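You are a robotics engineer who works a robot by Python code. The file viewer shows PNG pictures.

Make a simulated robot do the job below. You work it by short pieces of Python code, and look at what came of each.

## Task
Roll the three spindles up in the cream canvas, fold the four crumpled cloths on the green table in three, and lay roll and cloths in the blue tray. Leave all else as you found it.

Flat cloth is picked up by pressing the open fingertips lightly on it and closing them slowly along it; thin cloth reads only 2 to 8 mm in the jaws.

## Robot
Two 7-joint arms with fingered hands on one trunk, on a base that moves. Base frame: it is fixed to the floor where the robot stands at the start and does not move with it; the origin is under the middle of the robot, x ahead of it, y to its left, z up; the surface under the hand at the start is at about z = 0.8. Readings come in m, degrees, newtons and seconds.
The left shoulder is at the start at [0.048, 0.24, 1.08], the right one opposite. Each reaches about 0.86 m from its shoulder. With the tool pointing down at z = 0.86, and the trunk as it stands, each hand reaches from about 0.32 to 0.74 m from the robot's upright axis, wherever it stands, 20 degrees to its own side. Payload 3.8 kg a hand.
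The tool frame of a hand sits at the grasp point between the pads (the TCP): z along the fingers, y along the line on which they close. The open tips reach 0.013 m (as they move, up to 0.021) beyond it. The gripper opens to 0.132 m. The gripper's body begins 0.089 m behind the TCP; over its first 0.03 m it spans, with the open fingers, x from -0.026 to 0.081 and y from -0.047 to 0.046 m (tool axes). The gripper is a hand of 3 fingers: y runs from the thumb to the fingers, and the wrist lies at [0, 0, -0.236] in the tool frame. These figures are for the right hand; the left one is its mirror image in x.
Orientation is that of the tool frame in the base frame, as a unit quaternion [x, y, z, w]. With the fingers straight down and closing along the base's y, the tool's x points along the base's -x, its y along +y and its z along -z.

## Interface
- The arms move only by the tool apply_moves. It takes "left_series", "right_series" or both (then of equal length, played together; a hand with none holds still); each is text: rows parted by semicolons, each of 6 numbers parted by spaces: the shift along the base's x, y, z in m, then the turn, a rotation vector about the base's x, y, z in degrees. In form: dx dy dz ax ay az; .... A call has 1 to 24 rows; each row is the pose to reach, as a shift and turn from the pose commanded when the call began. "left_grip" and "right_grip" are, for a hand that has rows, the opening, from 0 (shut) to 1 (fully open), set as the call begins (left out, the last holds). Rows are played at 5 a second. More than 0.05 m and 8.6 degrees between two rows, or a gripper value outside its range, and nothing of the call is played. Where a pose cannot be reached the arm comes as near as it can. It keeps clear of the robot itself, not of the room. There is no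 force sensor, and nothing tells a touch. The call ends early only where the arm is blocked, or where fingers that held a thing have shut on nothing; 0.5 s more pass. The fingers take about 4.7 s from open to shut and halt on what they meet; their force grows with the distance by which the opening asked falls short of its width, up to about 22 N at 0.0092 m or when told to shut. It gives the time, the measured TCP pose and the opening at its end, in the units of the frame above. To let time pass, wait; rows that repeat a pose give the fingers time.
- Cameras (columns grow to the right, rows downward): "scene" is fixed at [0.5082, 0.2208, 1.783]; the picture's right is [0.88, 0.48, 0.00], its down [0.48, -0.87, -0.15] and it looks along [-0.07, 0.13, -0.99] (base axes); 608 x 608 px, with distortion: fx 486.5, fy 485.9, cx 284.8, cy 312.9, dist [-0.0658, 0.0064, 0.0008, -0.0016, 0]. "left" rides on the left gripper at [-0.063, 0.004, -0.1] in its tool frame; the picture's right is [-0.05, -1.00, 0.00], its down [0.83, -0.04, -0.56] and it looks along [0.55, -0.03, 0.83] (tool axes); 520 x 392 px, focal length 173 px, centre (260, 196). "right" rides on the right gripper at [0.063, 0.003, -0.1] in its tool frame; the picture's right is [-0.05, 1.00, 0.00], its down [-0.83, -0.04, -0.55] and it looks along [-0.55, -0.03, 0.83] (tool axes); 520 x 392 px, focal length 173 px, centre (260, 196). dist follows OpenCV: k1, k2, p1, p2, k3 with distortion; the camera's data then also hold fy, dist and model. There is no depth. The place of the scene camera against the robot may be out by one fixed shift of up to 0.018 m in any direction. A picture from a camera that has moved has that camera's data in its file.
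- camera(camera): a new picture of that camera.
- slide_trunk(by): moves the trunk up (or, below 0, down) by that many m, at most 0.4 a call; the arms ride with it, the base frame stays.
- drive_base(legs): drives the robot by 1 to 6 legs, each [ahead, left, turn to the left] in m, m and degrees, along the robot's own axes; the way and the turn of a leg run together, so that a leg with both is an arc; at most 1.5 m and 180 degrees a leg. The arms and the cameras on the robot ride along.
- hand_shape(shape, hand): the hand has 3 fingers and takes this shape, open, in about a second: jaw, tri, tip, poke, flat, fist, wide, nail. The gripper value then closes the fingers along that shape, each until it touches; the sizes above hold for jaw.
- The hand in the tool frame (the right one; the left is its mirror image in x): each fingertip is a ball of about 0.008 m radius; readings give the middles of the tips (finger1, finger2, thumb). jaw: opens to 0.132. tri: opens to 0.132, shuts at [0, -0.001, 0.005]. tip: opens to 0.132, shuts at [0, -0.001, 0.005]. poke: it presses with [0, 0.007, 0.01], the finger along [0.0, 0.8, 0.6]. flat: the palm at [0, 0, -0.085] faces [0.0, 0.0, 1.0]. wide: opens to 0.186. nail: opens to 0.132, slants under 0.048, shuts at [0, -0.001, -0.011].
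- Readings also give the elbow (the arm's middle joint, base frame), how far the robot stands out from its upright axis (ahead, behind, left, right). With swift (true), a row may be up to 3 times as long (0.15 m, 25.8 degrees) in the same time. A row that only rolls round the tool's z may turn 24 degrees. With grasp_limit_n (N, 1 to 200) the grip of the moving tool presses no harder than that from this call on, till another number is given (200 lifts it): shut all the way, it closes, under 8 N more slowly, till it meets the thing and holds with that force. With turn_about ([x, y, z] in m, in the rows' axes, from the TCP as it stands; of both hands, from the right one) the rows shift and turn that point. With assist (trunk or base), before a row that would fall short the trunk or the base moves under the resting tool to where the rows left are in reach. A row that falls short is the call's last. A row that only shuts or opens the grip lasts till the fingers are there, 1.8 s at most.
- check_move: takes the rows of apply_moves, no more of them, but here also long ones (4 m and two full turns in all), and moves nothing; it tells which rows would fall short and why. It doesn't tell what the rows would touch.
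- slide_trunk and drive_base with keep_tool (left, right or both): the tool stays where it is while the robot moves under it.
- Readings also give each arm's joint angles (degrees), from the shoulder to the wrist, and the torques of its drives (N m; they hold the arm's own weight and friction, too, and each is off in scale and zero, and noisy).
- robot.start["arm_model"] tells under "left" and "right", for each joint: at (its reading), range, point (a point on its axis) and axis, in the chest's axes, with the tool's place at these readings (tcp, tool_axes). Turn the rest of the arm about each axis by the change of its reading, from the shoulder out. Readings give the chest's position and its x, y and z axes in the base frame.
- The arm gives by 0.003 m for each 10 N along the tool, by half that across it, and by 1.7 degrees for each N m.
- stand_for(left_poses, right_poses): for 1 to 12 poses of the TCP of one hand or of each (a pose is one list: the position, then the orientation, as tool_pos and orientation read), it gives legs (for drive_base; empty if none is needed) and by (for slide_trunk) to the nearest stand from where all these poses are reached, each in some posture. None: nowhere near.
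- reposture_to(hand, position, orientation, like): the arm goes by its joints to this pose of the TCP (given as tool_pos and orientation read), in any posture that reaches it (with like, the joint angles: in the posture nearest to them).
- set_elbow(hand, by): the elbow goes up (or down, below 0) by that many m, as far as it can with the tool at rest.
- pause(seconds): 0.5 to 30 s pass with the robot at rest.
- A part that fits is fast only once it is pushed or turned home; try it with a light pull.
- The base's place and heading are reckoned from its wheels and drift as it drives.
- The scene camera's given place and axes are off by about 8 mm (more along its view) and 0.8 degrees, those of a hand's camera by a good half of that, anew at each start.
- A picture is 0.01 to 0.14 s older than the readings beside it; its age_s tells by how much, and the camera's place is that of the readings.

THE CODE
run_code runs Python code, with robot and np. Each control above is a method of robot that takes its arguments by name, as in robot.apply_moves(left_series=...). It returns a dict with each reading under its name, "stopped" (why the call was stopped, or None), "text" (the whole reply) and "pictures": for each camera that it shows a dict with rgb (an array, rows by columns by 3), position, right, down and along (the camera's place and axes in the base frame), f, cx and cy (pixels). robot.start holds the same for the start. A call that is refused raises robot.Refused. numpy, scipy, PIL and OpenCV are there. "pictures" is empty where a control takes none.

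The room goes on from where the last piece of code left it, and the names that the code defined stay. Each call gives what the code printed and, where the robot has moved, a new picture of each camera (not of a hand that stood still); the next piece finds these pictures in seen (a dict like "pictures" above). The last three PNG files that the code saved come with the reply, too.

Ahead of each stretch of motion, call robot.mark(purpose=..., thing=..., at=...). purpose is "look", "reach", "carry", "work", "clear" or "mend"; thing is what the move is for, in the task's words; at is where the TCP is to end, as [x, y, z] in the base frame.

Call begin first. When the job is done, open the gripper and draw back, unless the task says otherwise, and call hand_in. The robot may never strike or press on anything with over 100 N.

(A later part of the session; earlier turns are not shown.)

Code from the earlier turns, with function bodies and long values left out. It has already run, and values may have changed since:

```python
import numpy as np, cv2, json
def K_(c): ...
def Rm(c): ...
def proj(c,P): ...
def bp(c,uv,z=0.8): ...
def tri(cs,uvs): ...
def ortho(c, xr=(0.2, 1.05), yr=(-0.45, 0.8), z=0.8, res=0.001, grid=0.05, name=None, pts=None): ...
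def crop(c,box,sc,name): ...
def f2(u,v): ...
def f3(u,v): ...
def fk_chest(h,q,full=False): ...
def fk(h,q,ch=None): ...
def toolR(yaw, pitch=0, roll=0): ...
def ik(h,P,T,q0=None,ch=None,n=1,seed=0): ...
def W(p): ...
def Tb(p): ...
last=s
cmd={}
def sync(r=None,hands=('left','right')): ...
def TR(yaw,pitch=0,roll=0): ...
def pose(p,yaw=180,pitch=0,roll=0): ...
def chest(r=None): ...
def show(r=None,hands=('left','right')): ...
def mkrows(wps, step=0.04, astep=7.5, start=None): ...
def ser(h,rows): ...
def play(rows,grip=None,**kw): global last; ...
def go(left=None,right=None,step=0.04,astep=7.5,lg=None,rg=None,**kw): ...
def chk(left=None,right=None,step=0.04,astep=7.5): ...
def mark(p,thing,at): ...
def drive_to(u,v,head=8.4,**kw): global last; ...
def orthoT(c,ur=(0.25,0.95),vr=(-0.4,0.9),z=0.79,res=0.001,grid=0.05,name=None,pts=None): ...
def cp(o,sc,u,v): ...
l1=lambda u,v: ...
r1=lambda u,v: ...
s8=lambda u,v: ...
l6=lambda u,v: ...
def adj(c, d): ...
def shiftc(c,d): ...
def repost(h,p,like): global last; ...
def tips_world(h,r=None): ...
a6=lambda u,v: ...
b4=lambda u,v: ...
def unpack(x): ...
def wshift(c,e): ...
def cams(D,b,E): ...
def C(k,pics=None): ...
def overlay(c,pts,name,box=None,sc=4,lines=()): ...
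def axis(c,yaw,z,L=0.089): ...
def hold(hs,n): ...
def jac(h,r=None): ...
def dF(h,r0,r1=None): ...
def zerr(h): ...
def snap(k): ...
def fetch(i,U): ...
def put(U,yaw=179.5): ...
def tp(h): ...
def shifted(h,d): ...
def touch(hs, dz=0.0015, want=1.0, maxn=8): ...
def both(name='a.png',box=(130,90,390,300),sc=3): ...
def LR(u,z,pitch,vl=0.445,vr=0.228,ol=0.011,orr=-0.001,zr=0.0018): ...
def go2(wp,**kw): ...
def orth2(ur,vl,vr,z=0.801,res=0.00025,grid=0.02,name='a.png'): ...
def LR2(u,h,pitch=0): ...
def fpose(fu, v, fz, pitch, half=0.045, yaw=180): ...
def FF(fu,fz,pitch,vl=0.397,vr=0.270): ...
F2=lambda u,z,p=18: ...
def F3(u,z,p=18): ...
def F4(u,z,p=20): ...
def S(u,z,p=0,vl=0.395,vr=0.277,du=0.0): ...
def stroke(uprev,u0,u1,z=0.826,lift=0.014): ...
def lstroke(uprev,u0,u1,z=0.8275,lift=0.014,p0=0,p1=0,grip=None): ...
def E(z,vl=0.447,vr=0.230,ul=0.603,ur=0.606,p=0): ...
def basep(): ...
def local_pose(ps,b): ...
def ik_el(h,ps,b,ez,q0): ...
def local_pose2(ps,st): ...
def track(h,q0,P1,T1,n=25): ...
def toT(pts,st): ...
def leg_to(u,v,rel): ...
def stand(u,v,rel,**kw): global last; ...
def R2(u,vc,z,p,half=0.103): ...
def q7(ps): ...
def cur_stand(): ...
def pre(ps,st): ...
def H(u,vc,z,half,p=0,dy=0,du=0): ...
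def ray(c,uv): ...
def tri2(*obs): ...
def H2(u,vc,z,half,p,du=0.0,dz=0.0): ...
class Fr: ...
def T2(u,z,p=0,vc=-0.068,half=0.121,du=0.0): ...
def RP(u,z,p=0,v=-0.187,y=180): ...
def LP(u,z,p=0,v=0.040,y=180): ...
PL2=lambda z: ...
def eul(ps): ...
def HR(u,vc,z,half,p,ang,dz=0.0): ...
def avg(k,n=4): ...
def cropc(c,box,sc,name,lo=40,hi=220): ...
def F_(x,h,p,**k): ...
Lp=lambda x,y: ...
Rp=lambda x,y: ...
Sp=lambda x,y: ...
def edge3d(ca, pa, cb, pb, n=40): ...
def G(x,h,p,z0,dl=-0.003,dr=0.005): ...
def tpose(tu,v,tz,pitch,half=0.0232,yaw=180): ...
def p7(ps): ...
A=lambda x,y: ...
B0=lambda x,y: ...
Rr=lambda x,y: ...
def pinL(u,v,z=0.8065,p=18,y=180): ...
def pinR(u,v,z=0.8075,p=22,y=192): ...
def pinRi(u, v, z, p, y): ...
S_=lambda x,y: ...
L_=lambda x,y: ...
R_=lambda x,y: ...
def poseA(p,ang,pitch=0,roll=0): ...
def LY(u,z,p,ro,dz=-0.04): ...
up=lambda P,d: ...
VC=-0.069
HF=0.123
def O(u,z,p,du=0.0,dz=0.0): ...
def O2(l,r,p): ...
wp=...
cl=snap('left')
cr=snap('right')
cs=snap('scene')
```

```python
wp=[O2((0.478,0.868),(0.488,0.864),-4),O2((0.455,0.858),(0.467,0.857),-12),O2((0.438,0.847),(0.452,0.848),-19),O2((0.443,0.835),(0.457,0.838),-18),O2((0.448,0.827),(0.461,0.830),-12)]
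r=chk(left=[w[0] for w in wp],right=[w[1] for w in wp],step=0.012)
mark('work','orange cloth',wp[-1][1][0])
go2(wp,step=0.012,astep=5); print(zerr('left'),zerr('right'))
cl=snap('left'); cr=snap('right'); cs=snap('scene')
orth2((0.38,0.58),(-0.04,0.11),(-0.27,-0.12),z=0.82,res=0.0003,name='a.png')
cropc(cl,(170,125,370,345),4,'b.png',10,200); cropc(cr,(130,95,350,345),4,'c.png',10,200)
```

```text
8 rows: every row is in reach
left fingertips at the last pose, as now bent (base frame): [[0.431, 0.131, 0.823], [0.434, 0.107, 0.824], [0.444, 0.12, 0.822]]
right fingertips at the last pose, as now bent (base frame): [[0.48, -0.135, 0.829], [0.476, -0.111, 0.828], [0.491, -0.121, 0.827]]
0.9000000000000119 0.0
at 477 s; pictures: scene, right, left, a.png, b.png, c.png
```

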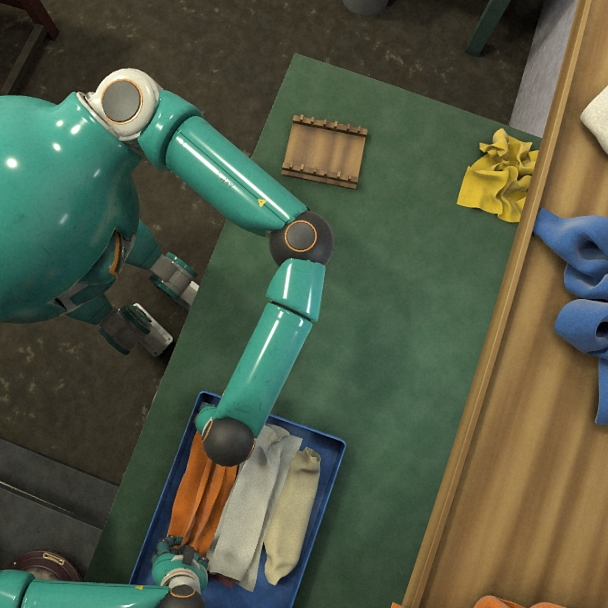

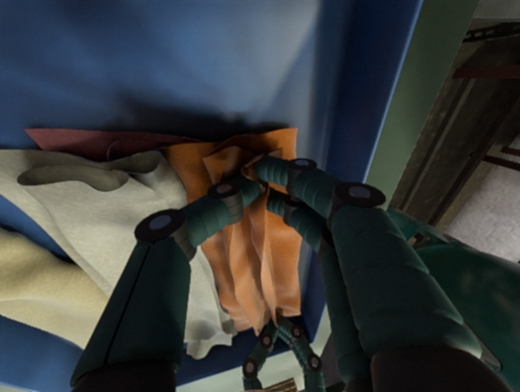

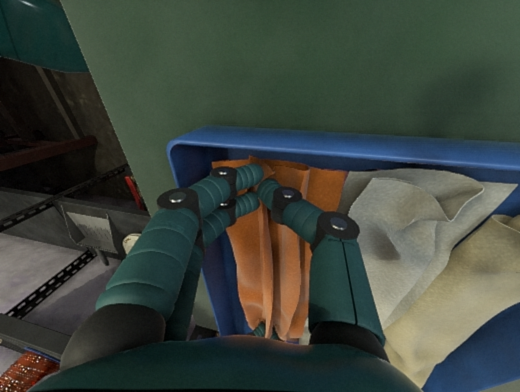

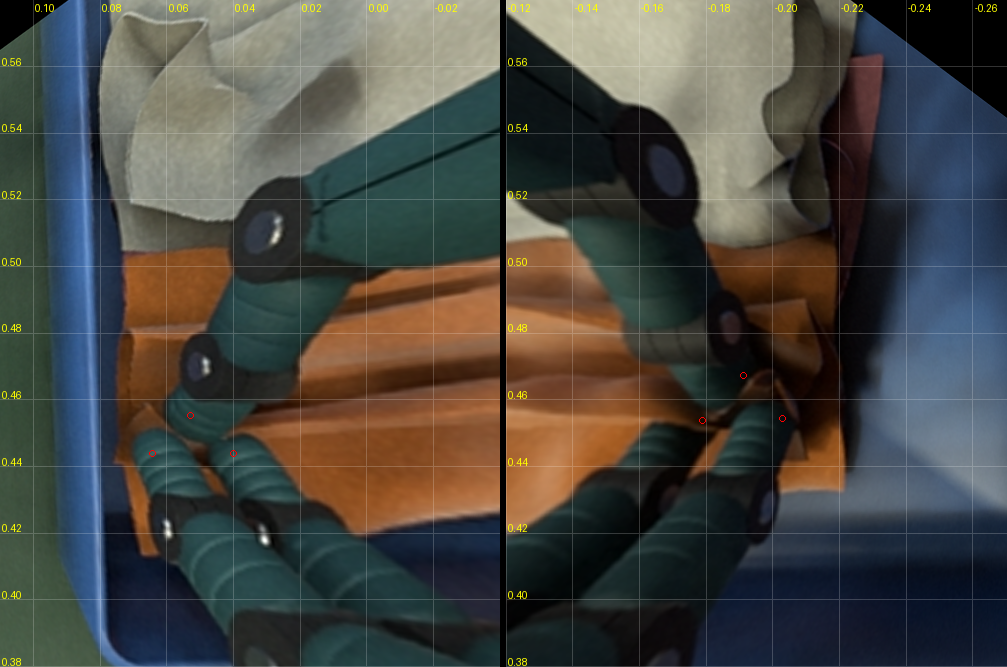

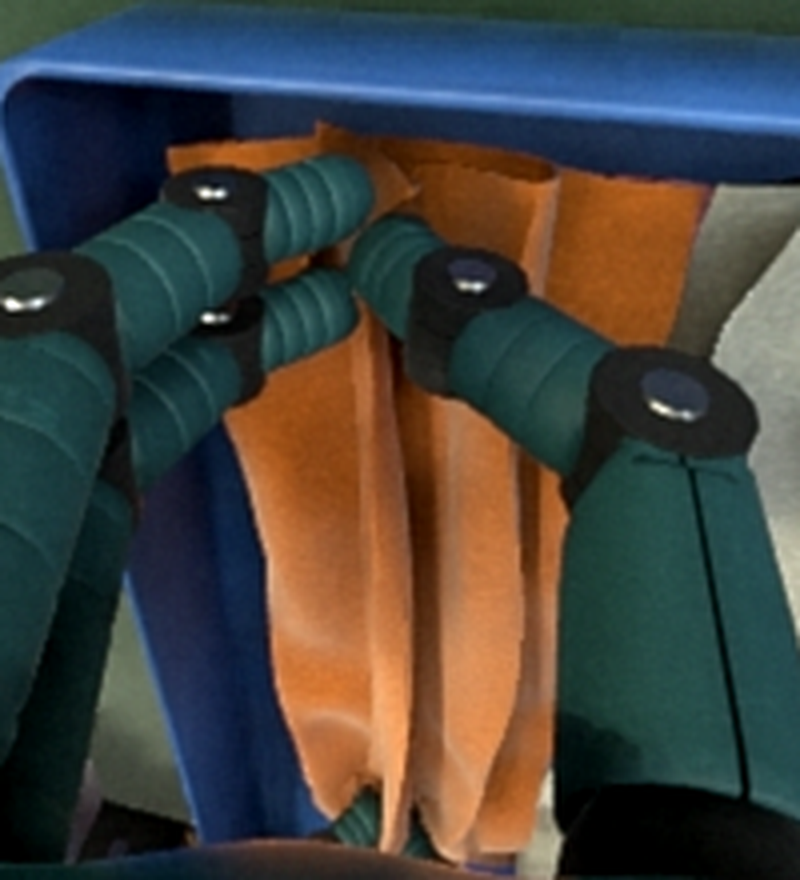

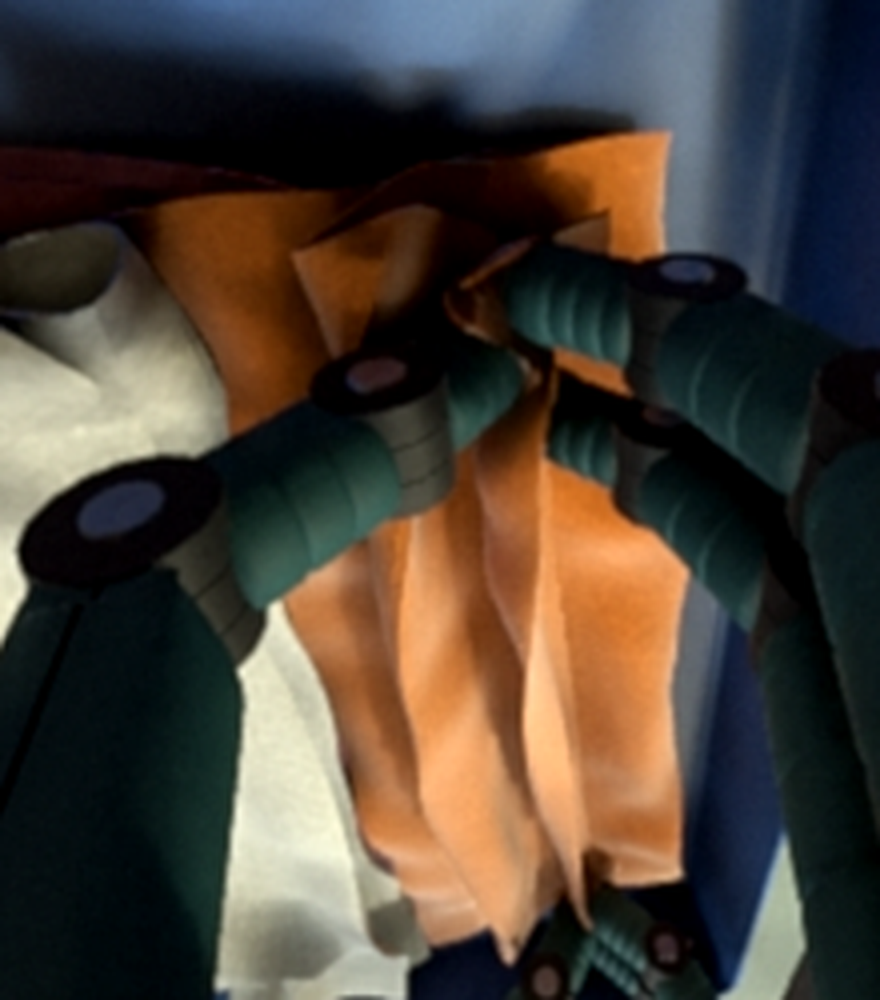

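```python
mark('clear','orange cloth',cmd['right'][0])
pl,pr=O2((0.448,0.828),(0.461,0.8305),-12)
play({'left':[pl]*4,'right':[pr]*4},{'left':0.11,'right':0.11}); show()
print(np.round(Tb(tips_world('left')),4),np.round(Tb(tips_world('right')),4))
cl=snap('left'); cr=snap('right')
cropc(cl,(170,125,370,345),4,'b.png',10,200); cropc(cr,(130,95,350,345),4,'c.png',10,200)
```

```text
t 478.4 stopped None base [-0.0147, 0.2674, -11.7] chest [0.0212, 0.258, 1.0787]
left uvz [0.4475 0.054  0.8276] err mm [-0.5  0.  -0.4] deg [-0.  -0.2  0. ] open 0.0163 q [114.2, 31.1, -80.1, 80.9, -76.6, 83.6, 93.2]
   tips [[-0.0117, 0.0144, 0.0056], [0.0123, 0.0149, 0.005], [0.0008, -0.0164, 0.0043]] tq [16.7, 4.52, 6.42, 0.12, 0.19, -0.01, 0.03]
right uvz [ 0.4601 -0.1918  0.8324] err mm [-0.9  0.2  0.4] deg [0.1 0.  0.2] open 0.0148 q [106.8, 62.3, -80.6, 74.3, -80.8, 94.0, 15.3]
   tips [[0.0118, 0.0145, 0.0053], [-0.012, 0.0158, 0.0053], [0.0002, -0.016, 0.0035]] tq [14.48, 5.05, 6.57, -1.73, -0.15, 0.26, -0.1]
[[0.4322 0.0657 0.8251]
 [0.4319 0.0417 0.8258]
 [0.4627 0.0532 0.82  ]] [[ 0.4449 -0.2036  0.8302]
 [ 0.4435 -0.1798  0.8305]
 [ 0.475  -0.1919  0.8256]]
at 478 s; pictures: scene, right, left, b.png, c.png
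```

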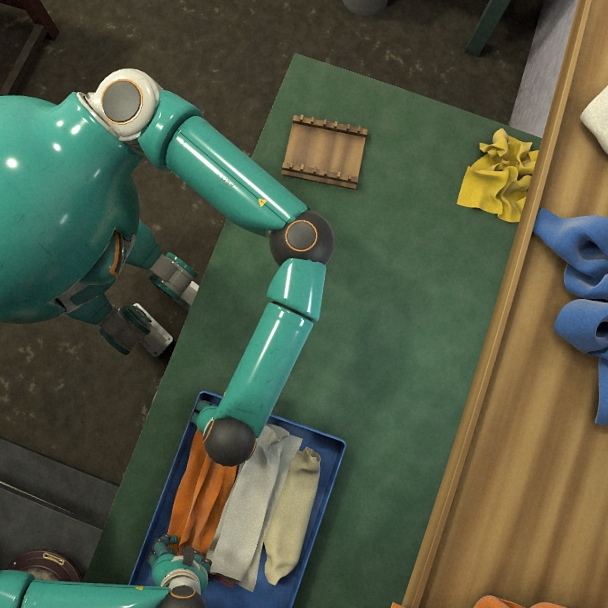

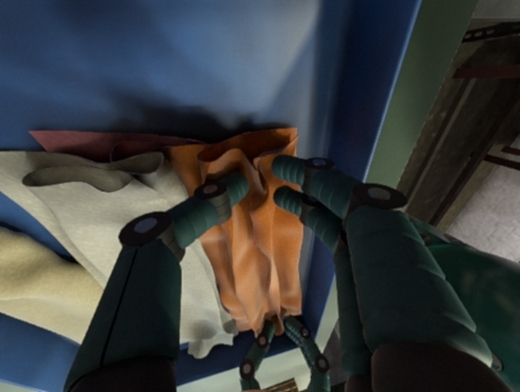

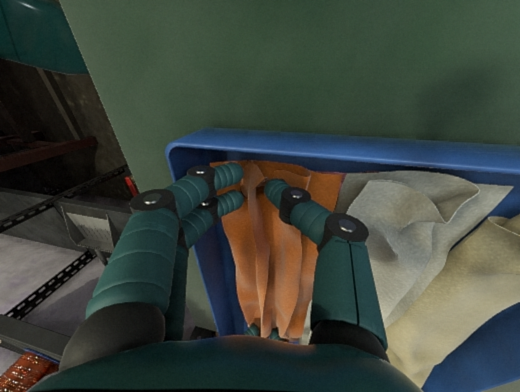

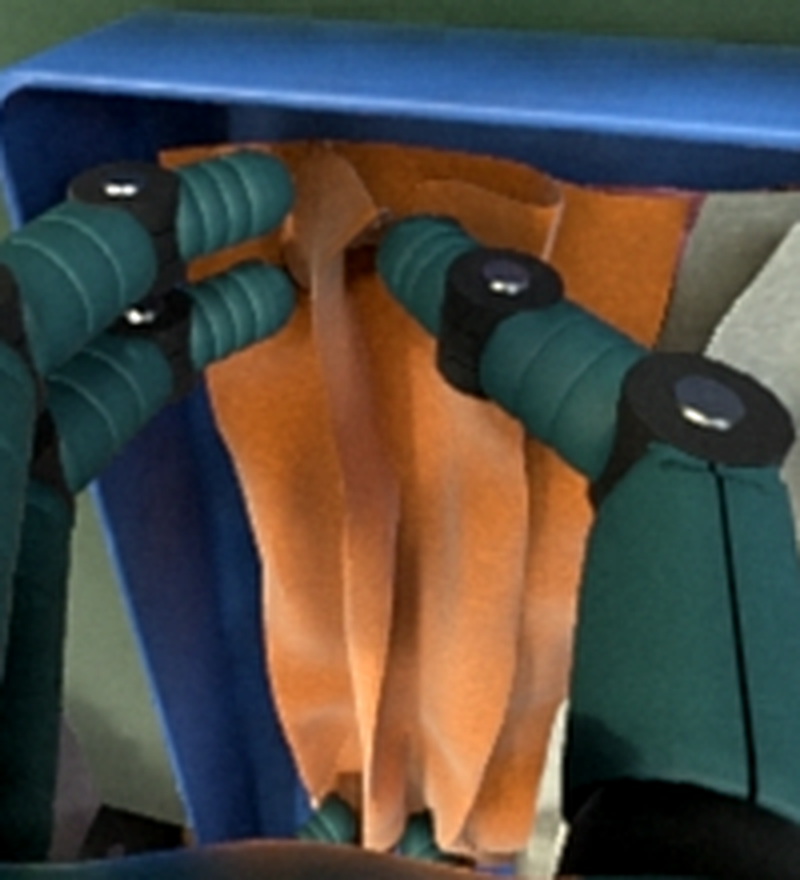

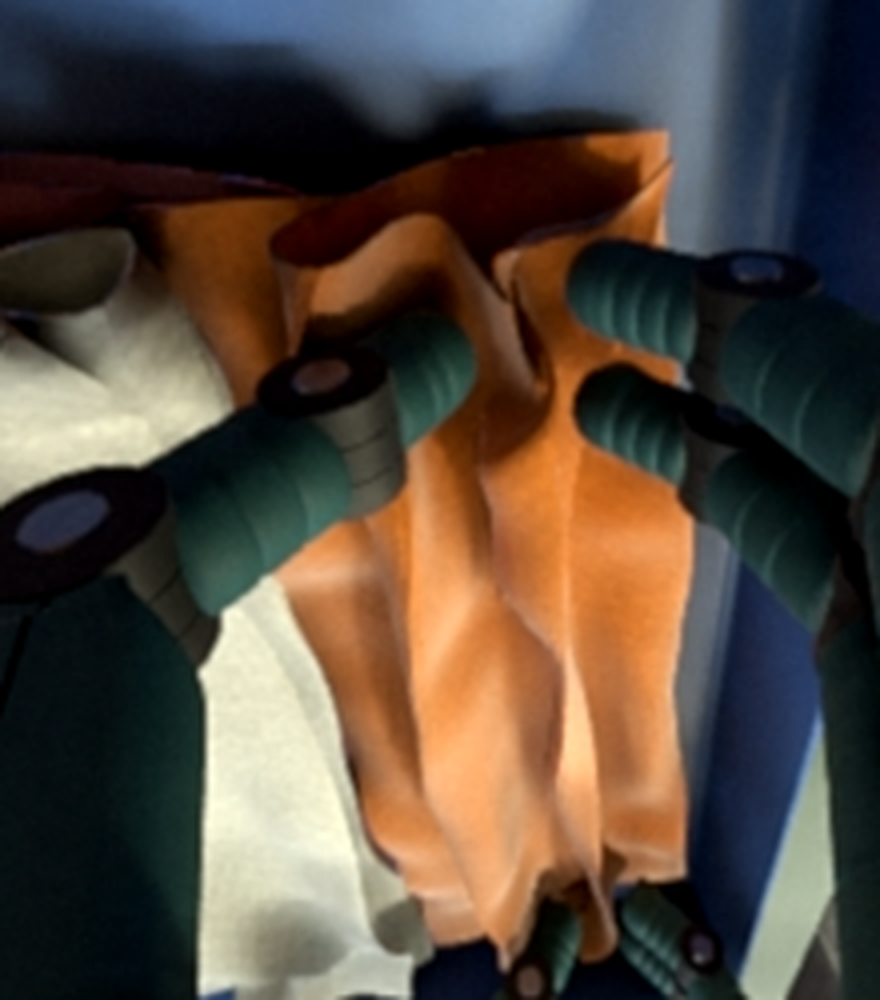

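```python
cs=avg('scene',4)
orthoT(cs,(0.37,0.62),(-0.26,0.11),z=0.825,res=0.00035,grid=0.02,name='a.png')
orth2((0.39,0.53),(-0.02,0.10),(-0.24,-0.12),z=0.822,res=0.00022,grid=0.01,name='b.png')
```

```text
at 478 s; pictures: a.png, b.png
```

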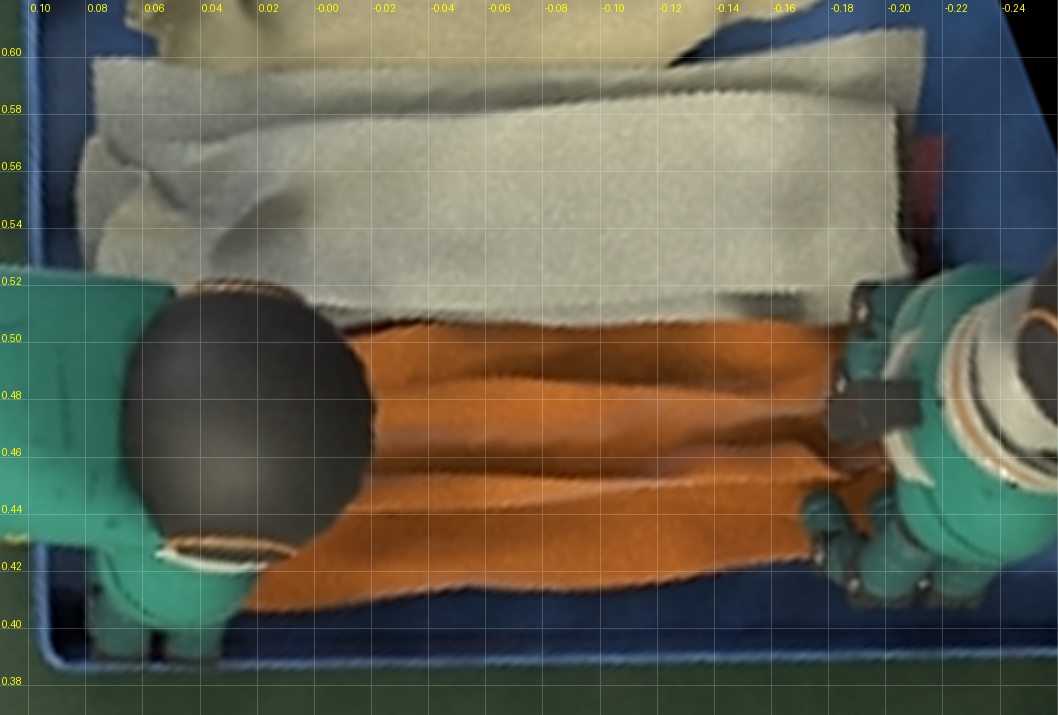

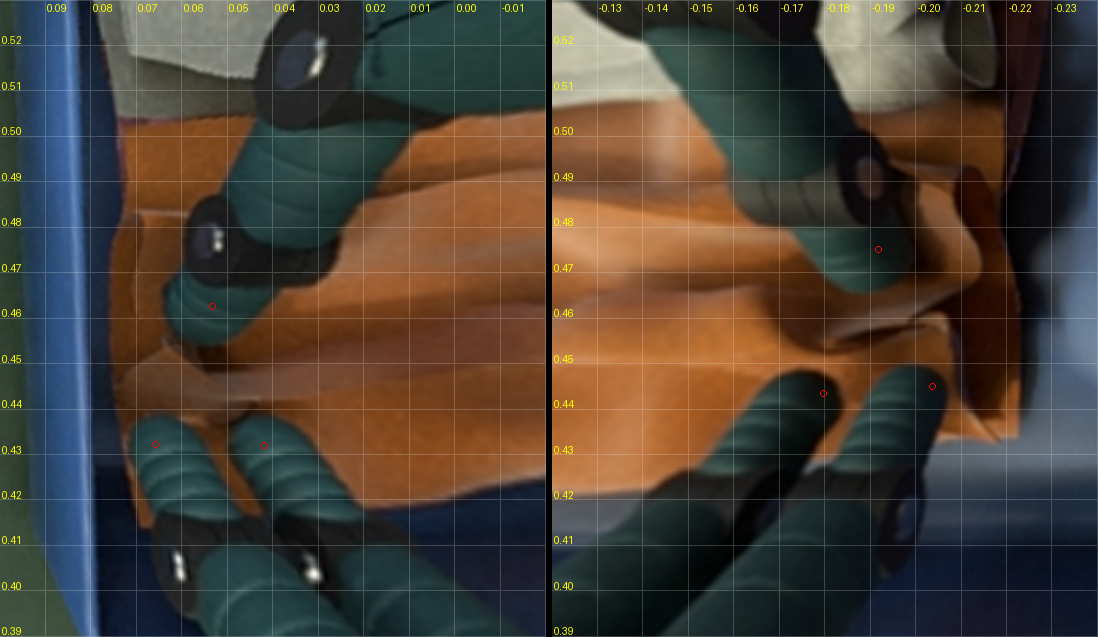

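```python
tp=lambda u,v,z,p: tpose(u,v,z,p,half=0.0162)
wp=[(tp(0.463,0.053,0.8255,-20),tp(0.475,-0.191,0.832,-20)),
    (tp(0.449,0.053,0.826,-28),tp(0.459,-0.191,0.831,-28)),
    (tp(0.435,0.053,0.828,-32),tp(0.441,-0.191,0.830,-32)),
    (tp(0.433,0.053,0.85,-30),tp(0.438,-0.191,0.852,-30))]
r=chk(left=[w[0] for w in wp],right=[w[1] for w in wp],step=0.01)
mark('work','orange cloth',wp[2][1][0])
go2(wp[:3],step=0.007,astep=4.5)
cl=snap('left'); cr=snap('right'); cs=snap('scene')
orthoT(cs,(0.37,0.62),(-0.26,0.11),z=0.825,res=0.00035,grid=0.02,name='a.png')
cropc(cl,(190,115,410,345),4,'b.png',10,200); cropc(cr,(110,75,330,345),4,'c.png',10,200)
```

```text
7 rows: every row is in reach
left fingertips at the last pose, as now bent (base frame): [[0.391, 0.124, 0.865], [0.395, 0.1, 0.865], [0.42, 0.116, 0.85]]
right fingertips at the last pose, as now bent (base frame): [[0.435, -0.14, 0.867], [0.43, -0.117, 0.867], [0.461, -0.125, 0.853]]
at 480 s; pictures: scene, right, left, a.png, b.png, c.png
```

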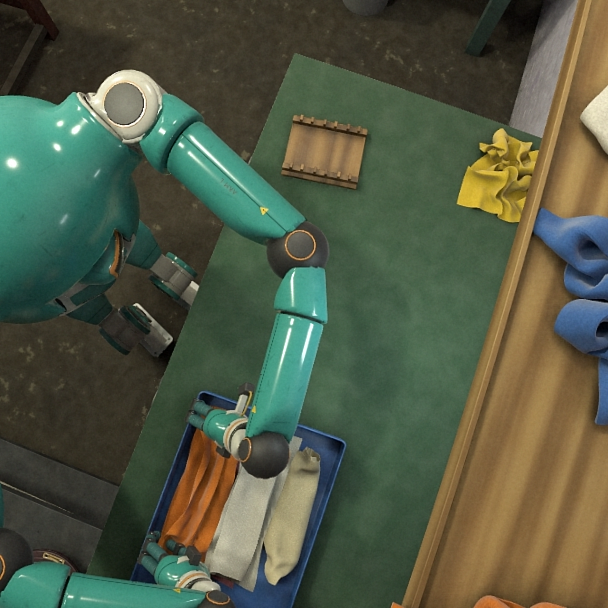

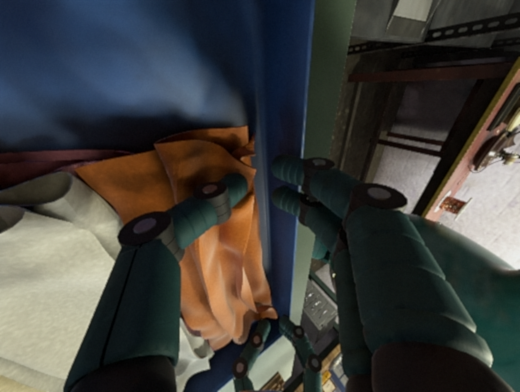

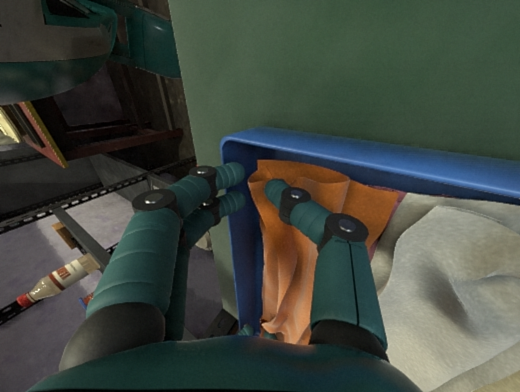

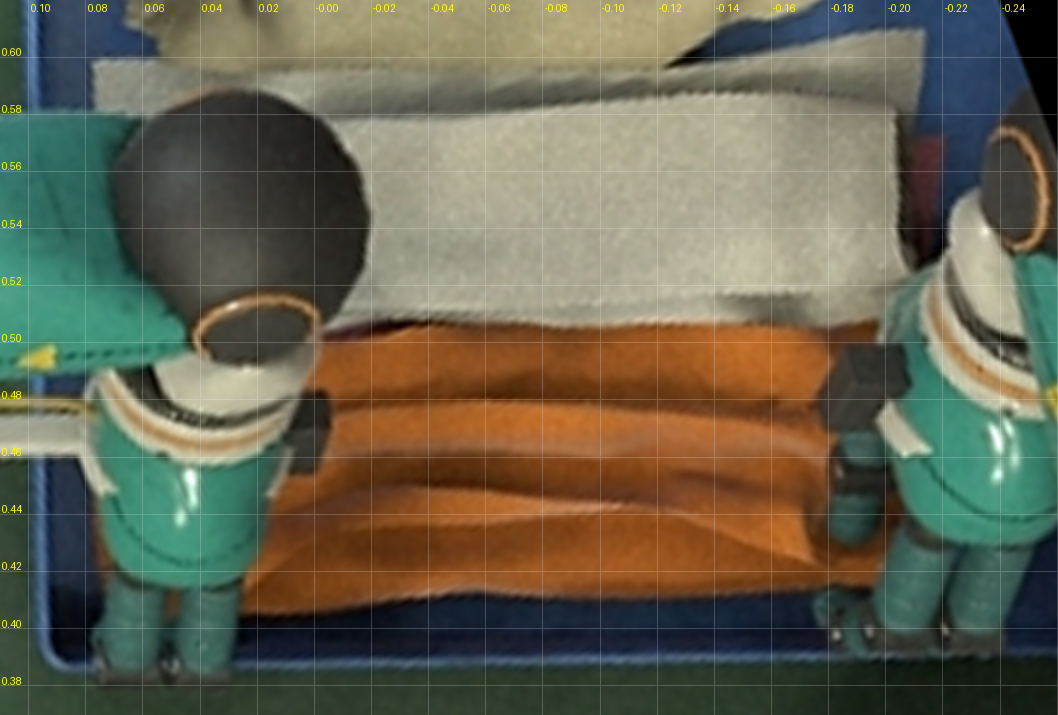

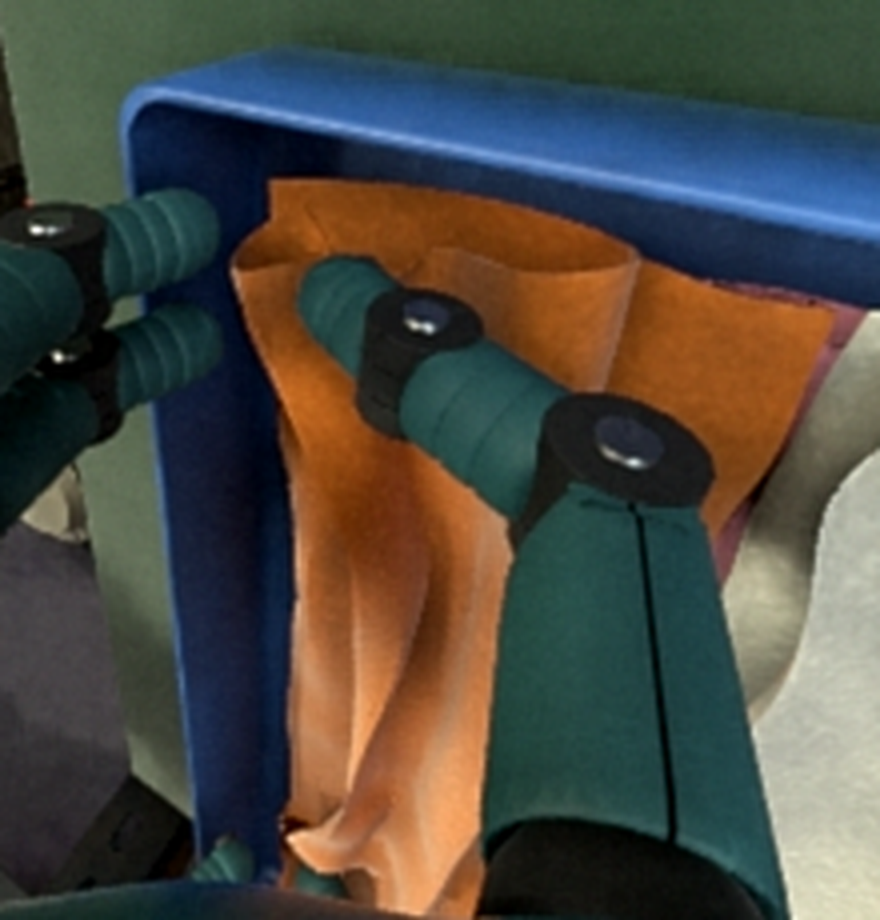

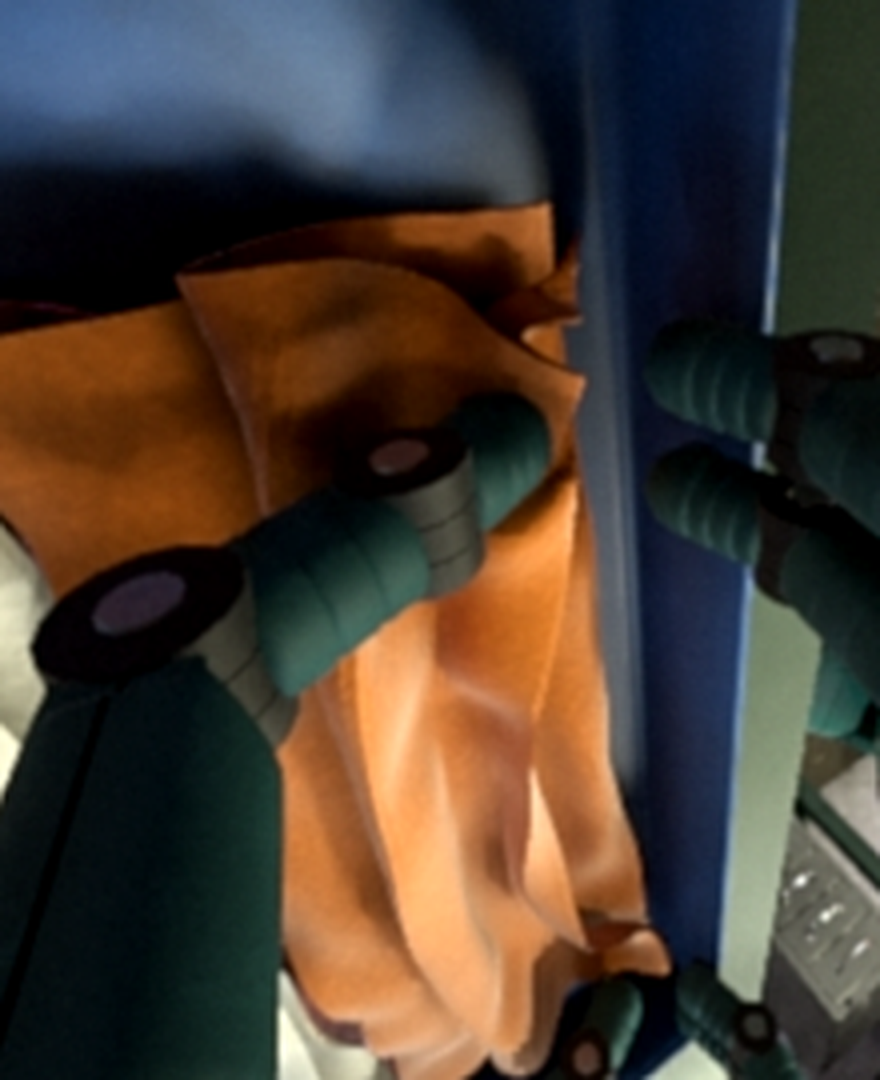

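```python
def Q(u,z,p,vl=-0.004,vr=-0.136,ro=6): return (pose([u,vl,z],180,p,-ro*0),pose([u+0.001,vr,z+0.0015],180,p,ro*0))
wp=[(tp(0.437,0.05,0.85,-26),tp(0.442,-0.188,0.852,-26)),Q(0.455,0.862,-8,0.015,-0.155),Q(0.461,0.848,0),Q(0.461,0.827,2)]
r=chk(left=[w[0] for w in wp],right=[w[1] for w in wp],step=0.012)
mark('work','orange cloth',wp[-1][1][0])
if 'every row' in r['text']:
    go2(wp,step=0.014,lg=0.07,rg=0.07); print(zerr('left'),zerr('right')); show()
    cl=snap('left'); cr=snap('right')
    cropc(cl,(170,105,370,345),4,'b.png',10,200); cropc(cr,(150,65,350,345),4,'c.png',10,200)
```

```text
10 rows: every row is in reach
left fingertips at the last pose, as now bent (base frame): [[0.44, 0.073, 0.822], [0.444, 0.05, 0.823], [0.472, 0.066, 0.824]]
right fingertips at the last pose, as now bent (base frame): [[0.464, -0.081, 0.823], [0.46, -0.057, 0.823], [0.493, -0.064, 0.826]]
0.200000000000089 1.3000000000000789
t 482.6 stopped None base [-0.0147, 0.2674, -11.7] chest [0.0212, 0.2582, 1.0779]
left uvz [ 0.46   -0.0034  0.8272] err mm [-1.   0.6  0.2] deg [ 0.  -0.1  0. ] open 0.0096 q [121.3, 20.8, -86.3, 73.3, -84.3, 80.8, 97.9]
   tips [[-0.0117, 0.013, 0.005], [0.0123, 0.0133, 0.0054], [-0.0002, -0.0142, 0.0042]] tq [16.07, 4.76, 6.03, -0.43, 0.02, 0.03, 0.03]
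right uvz [ 0.4614 -0.1347  0.8298] err mm [-0.6  1.3  1.3] deg [ 0.1 -0.   0.2] open 0.0089 q [113.4, 69.5, -90.3, 96.7, -82.6, 74.4, 30.7]
   tips [[0.0119, 0.0116, 0.0052], [-0.0122, 0.0128, 0.0055], [-0.0001, -0.0137, 0.0049]] tq [11.58, 4.53, 6.15, -2.29, -0.35, 0.05, -0.12]
at 483 s; pictures: scene, right, left, b.png, c.png
```

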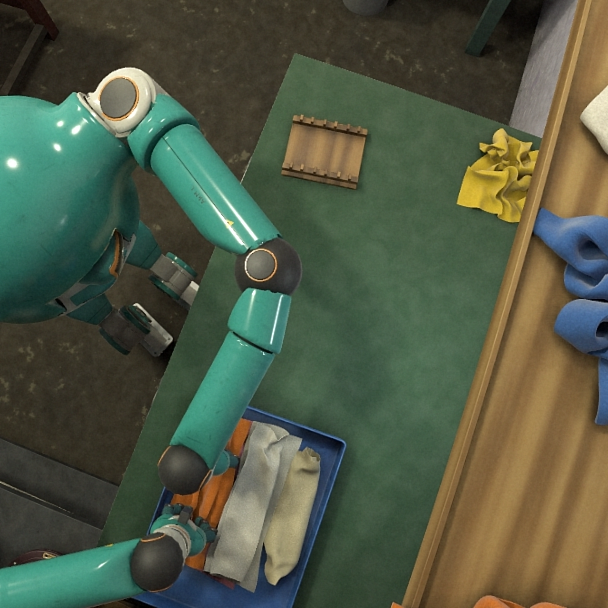

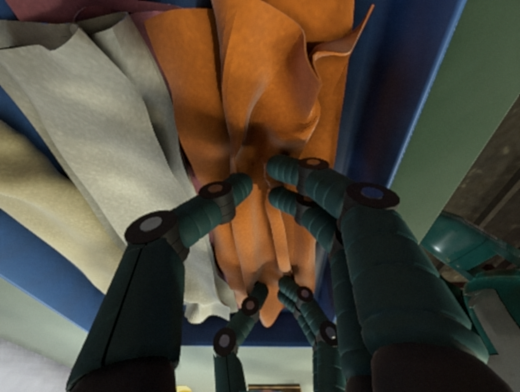

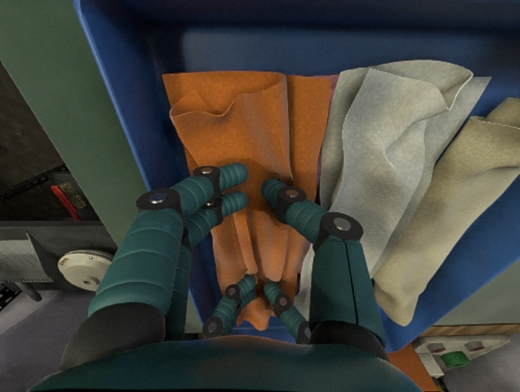

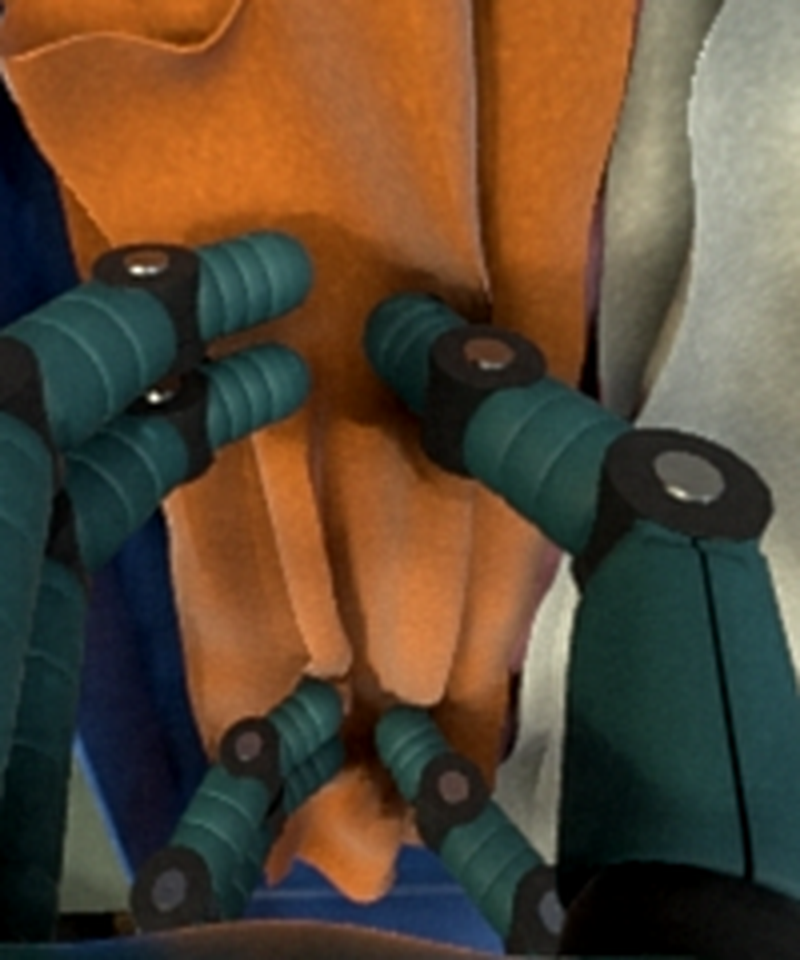

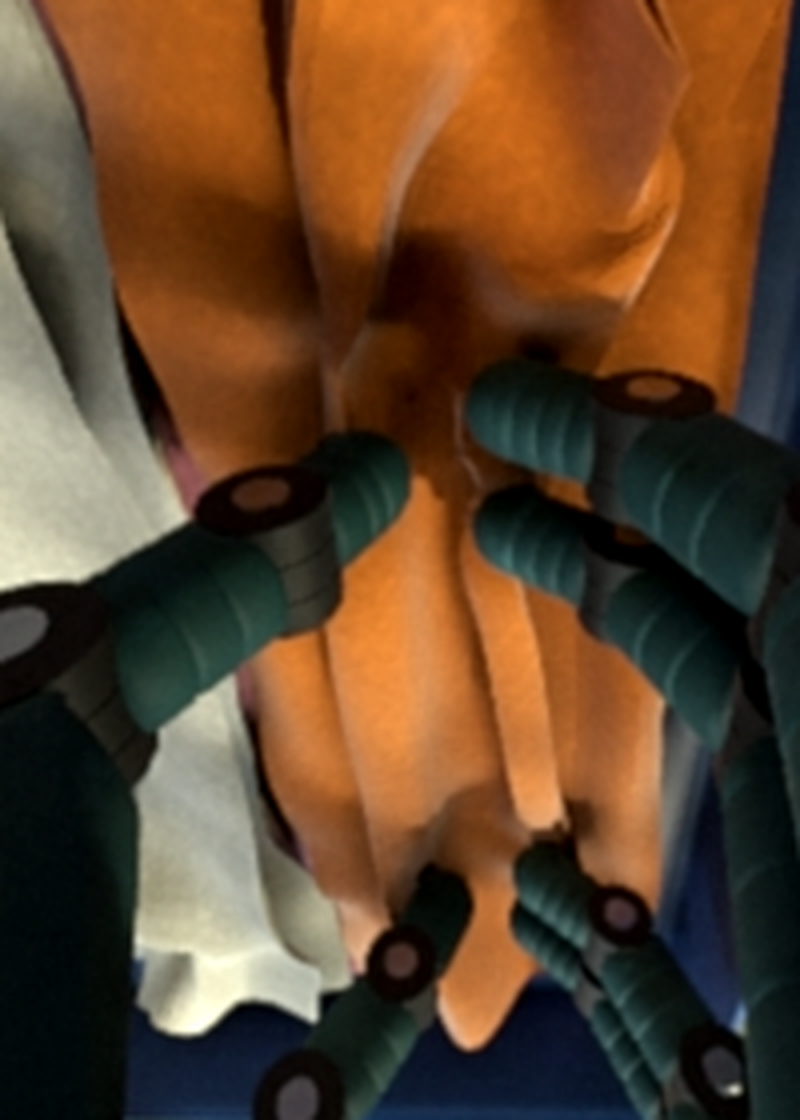

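```python
import inspect
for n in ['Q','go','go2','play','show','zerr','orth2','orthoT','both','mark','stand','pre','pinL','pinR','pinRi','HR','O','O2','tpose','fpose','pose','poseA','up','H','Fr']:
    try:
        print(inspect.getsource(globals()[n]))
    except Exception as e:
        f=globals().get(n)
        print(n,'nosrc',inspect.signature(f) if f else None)
show()
```

```text
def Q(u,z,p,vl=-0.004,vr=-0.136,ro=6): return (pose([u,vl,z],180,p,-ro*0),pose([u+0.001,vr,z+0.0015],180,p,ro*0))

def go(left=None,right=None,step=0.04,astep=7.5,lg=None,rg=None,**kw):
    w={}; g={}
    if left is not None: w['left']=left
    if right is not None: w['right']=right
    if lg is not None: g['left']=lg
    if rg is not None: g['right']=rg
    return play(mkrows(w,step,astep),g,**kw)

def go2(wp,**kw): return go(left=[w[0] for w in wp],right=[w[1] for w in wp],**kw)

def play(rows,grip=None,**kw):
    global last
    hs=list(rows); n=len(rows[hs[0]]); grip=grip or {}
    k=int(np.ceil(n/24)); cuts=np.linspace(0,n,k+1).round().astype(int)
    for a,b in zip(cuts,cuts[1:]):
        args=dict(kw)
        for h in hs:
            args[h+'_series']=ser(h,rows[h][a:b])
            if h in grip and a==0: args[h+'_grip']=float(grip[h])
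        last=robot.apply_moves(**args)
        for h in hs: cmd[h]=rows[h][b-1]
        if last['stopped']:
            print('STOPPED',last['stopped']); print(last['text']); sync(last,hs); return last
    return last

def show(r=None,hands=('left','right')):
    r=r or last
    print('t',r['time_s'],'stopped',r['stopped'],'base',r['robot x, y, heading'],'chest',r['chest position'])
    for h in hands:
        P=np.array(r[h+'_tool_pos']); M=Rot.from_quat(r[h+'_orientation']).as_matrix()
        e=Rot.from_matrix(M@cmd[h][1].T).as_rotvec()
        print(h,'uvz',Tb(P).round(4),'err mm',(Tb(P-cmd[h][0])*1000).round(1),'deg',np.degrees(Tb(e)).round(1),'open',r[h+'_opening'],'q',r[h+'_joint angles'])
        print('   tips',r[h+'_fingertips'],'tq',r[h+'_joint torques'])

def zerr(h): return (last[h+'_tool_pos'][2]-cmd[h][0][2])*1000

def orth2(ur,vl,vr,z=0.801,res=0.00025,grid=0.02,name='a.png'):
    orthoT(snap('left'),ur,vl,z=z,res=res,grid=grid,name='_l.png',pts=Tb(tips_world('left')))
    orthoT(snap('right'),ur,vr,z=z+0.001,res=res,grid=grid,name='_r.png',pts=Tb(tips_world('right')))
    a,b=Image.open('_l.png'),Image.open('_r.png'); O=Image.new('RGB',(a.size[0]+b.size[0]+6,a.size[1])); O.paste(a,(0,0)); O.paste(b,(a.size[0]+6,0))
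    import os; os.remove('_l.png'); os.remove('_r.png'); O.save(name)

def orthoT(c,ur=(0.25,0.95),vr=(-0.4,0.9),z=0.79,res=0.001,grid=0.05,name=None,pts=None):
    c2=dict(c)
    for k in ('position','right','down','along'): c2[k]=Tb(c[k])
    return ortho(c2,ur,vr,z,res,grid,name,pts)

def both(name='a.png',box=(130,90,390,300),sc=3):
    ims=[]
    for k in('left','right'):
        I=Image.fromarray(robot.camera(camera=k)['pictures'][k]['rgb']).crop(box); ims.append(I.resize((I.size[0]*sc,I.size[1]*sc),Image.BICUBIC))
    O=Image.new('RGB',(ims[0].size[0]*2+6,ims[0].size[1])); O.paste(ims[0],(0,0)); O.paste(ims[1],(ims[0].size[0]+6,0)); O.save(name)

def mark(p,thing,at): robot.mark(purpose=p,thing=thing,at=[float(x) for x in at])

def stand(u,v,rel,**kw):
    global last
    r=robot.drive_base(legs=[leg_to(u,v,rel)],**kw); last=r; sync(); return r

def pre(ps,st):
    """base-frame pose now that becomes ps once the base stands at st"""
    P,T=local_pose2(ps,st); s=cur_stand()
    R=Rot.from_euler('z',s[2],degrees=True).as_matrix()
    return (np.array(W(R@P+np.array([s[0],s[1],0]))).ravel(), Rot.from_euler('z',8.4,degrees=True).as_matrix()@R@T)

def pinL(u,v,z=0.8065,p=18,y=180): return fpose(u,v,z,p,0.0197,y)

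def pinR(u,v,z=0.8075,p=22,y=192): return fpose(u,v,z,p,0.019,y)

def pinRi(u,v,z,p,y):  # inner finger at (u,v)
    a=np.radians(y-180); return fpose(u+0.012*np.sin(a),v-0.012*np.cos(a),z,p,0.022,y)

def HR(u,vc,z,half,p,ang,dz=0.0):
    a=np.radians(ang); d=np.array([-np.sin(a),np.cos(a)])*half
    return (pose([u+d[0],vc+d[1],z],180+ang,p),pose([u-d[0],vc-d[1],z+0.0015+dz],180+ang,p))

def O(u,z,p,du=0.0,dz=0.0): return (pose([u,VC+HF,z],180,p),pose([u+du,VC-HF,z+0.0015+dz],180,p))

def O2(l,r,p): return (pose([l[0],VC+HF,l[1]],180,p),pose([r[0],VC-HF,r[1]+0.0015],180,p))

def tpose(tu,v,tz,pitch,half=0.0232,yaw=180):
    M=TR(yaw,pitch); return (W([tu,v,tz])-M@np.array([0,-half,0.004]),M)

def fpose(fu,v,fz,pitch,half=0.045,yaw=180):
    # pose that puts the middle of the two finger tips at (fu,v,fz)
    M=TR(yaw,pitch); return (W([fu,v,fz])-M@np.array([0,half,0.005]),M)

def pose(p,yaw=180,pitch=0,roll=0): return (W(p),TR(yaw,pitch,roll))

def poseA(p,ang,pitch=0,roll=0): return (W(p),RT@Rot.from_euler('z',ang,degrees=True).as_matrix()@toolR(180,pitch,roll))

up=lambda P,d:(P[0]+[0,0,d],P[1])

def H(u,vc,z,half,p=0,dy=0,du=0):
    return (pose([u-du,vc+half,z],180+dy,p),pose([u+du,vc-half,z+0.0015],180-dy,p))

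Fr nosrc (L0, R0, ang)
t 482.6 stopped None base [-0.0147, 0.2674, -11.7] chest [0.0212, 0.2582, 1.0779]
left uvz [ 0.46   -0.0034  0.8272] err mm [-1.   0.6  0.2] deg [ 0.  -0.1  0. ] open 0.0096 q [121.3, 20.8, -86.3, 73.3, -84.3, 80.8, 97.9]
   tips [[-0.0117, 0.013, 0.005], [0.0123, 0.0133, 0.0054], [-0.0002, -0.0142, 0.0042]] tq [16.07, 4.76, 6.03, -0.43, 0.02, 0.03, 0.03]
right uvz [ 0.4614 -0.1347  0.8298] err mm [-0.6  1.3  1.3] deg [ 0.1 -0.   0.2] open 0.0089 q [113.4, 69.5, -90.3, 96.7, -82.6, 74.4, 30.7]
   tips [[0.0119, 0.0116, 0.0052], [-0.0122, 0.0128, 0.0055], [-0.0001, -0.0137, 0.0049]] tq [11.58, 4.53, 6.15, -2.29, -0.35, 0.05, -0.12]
at 483 s; pictures: none, as the robot has not moved
```

```python
both('a.png')
c=avg('scene',4)
orthoT(c,(0.3,0.95),(-0.35,1.0),z=0.80,res=0.0013,grid=0.1,name='b.png')
orthoT(c,(0.38,0.72),(-0.3,0.12),z=0.83,res=0.0005,grid=0.05,name='c.png')
```

```text
at 483 s; pictures: a.png, b.png, c.png
```

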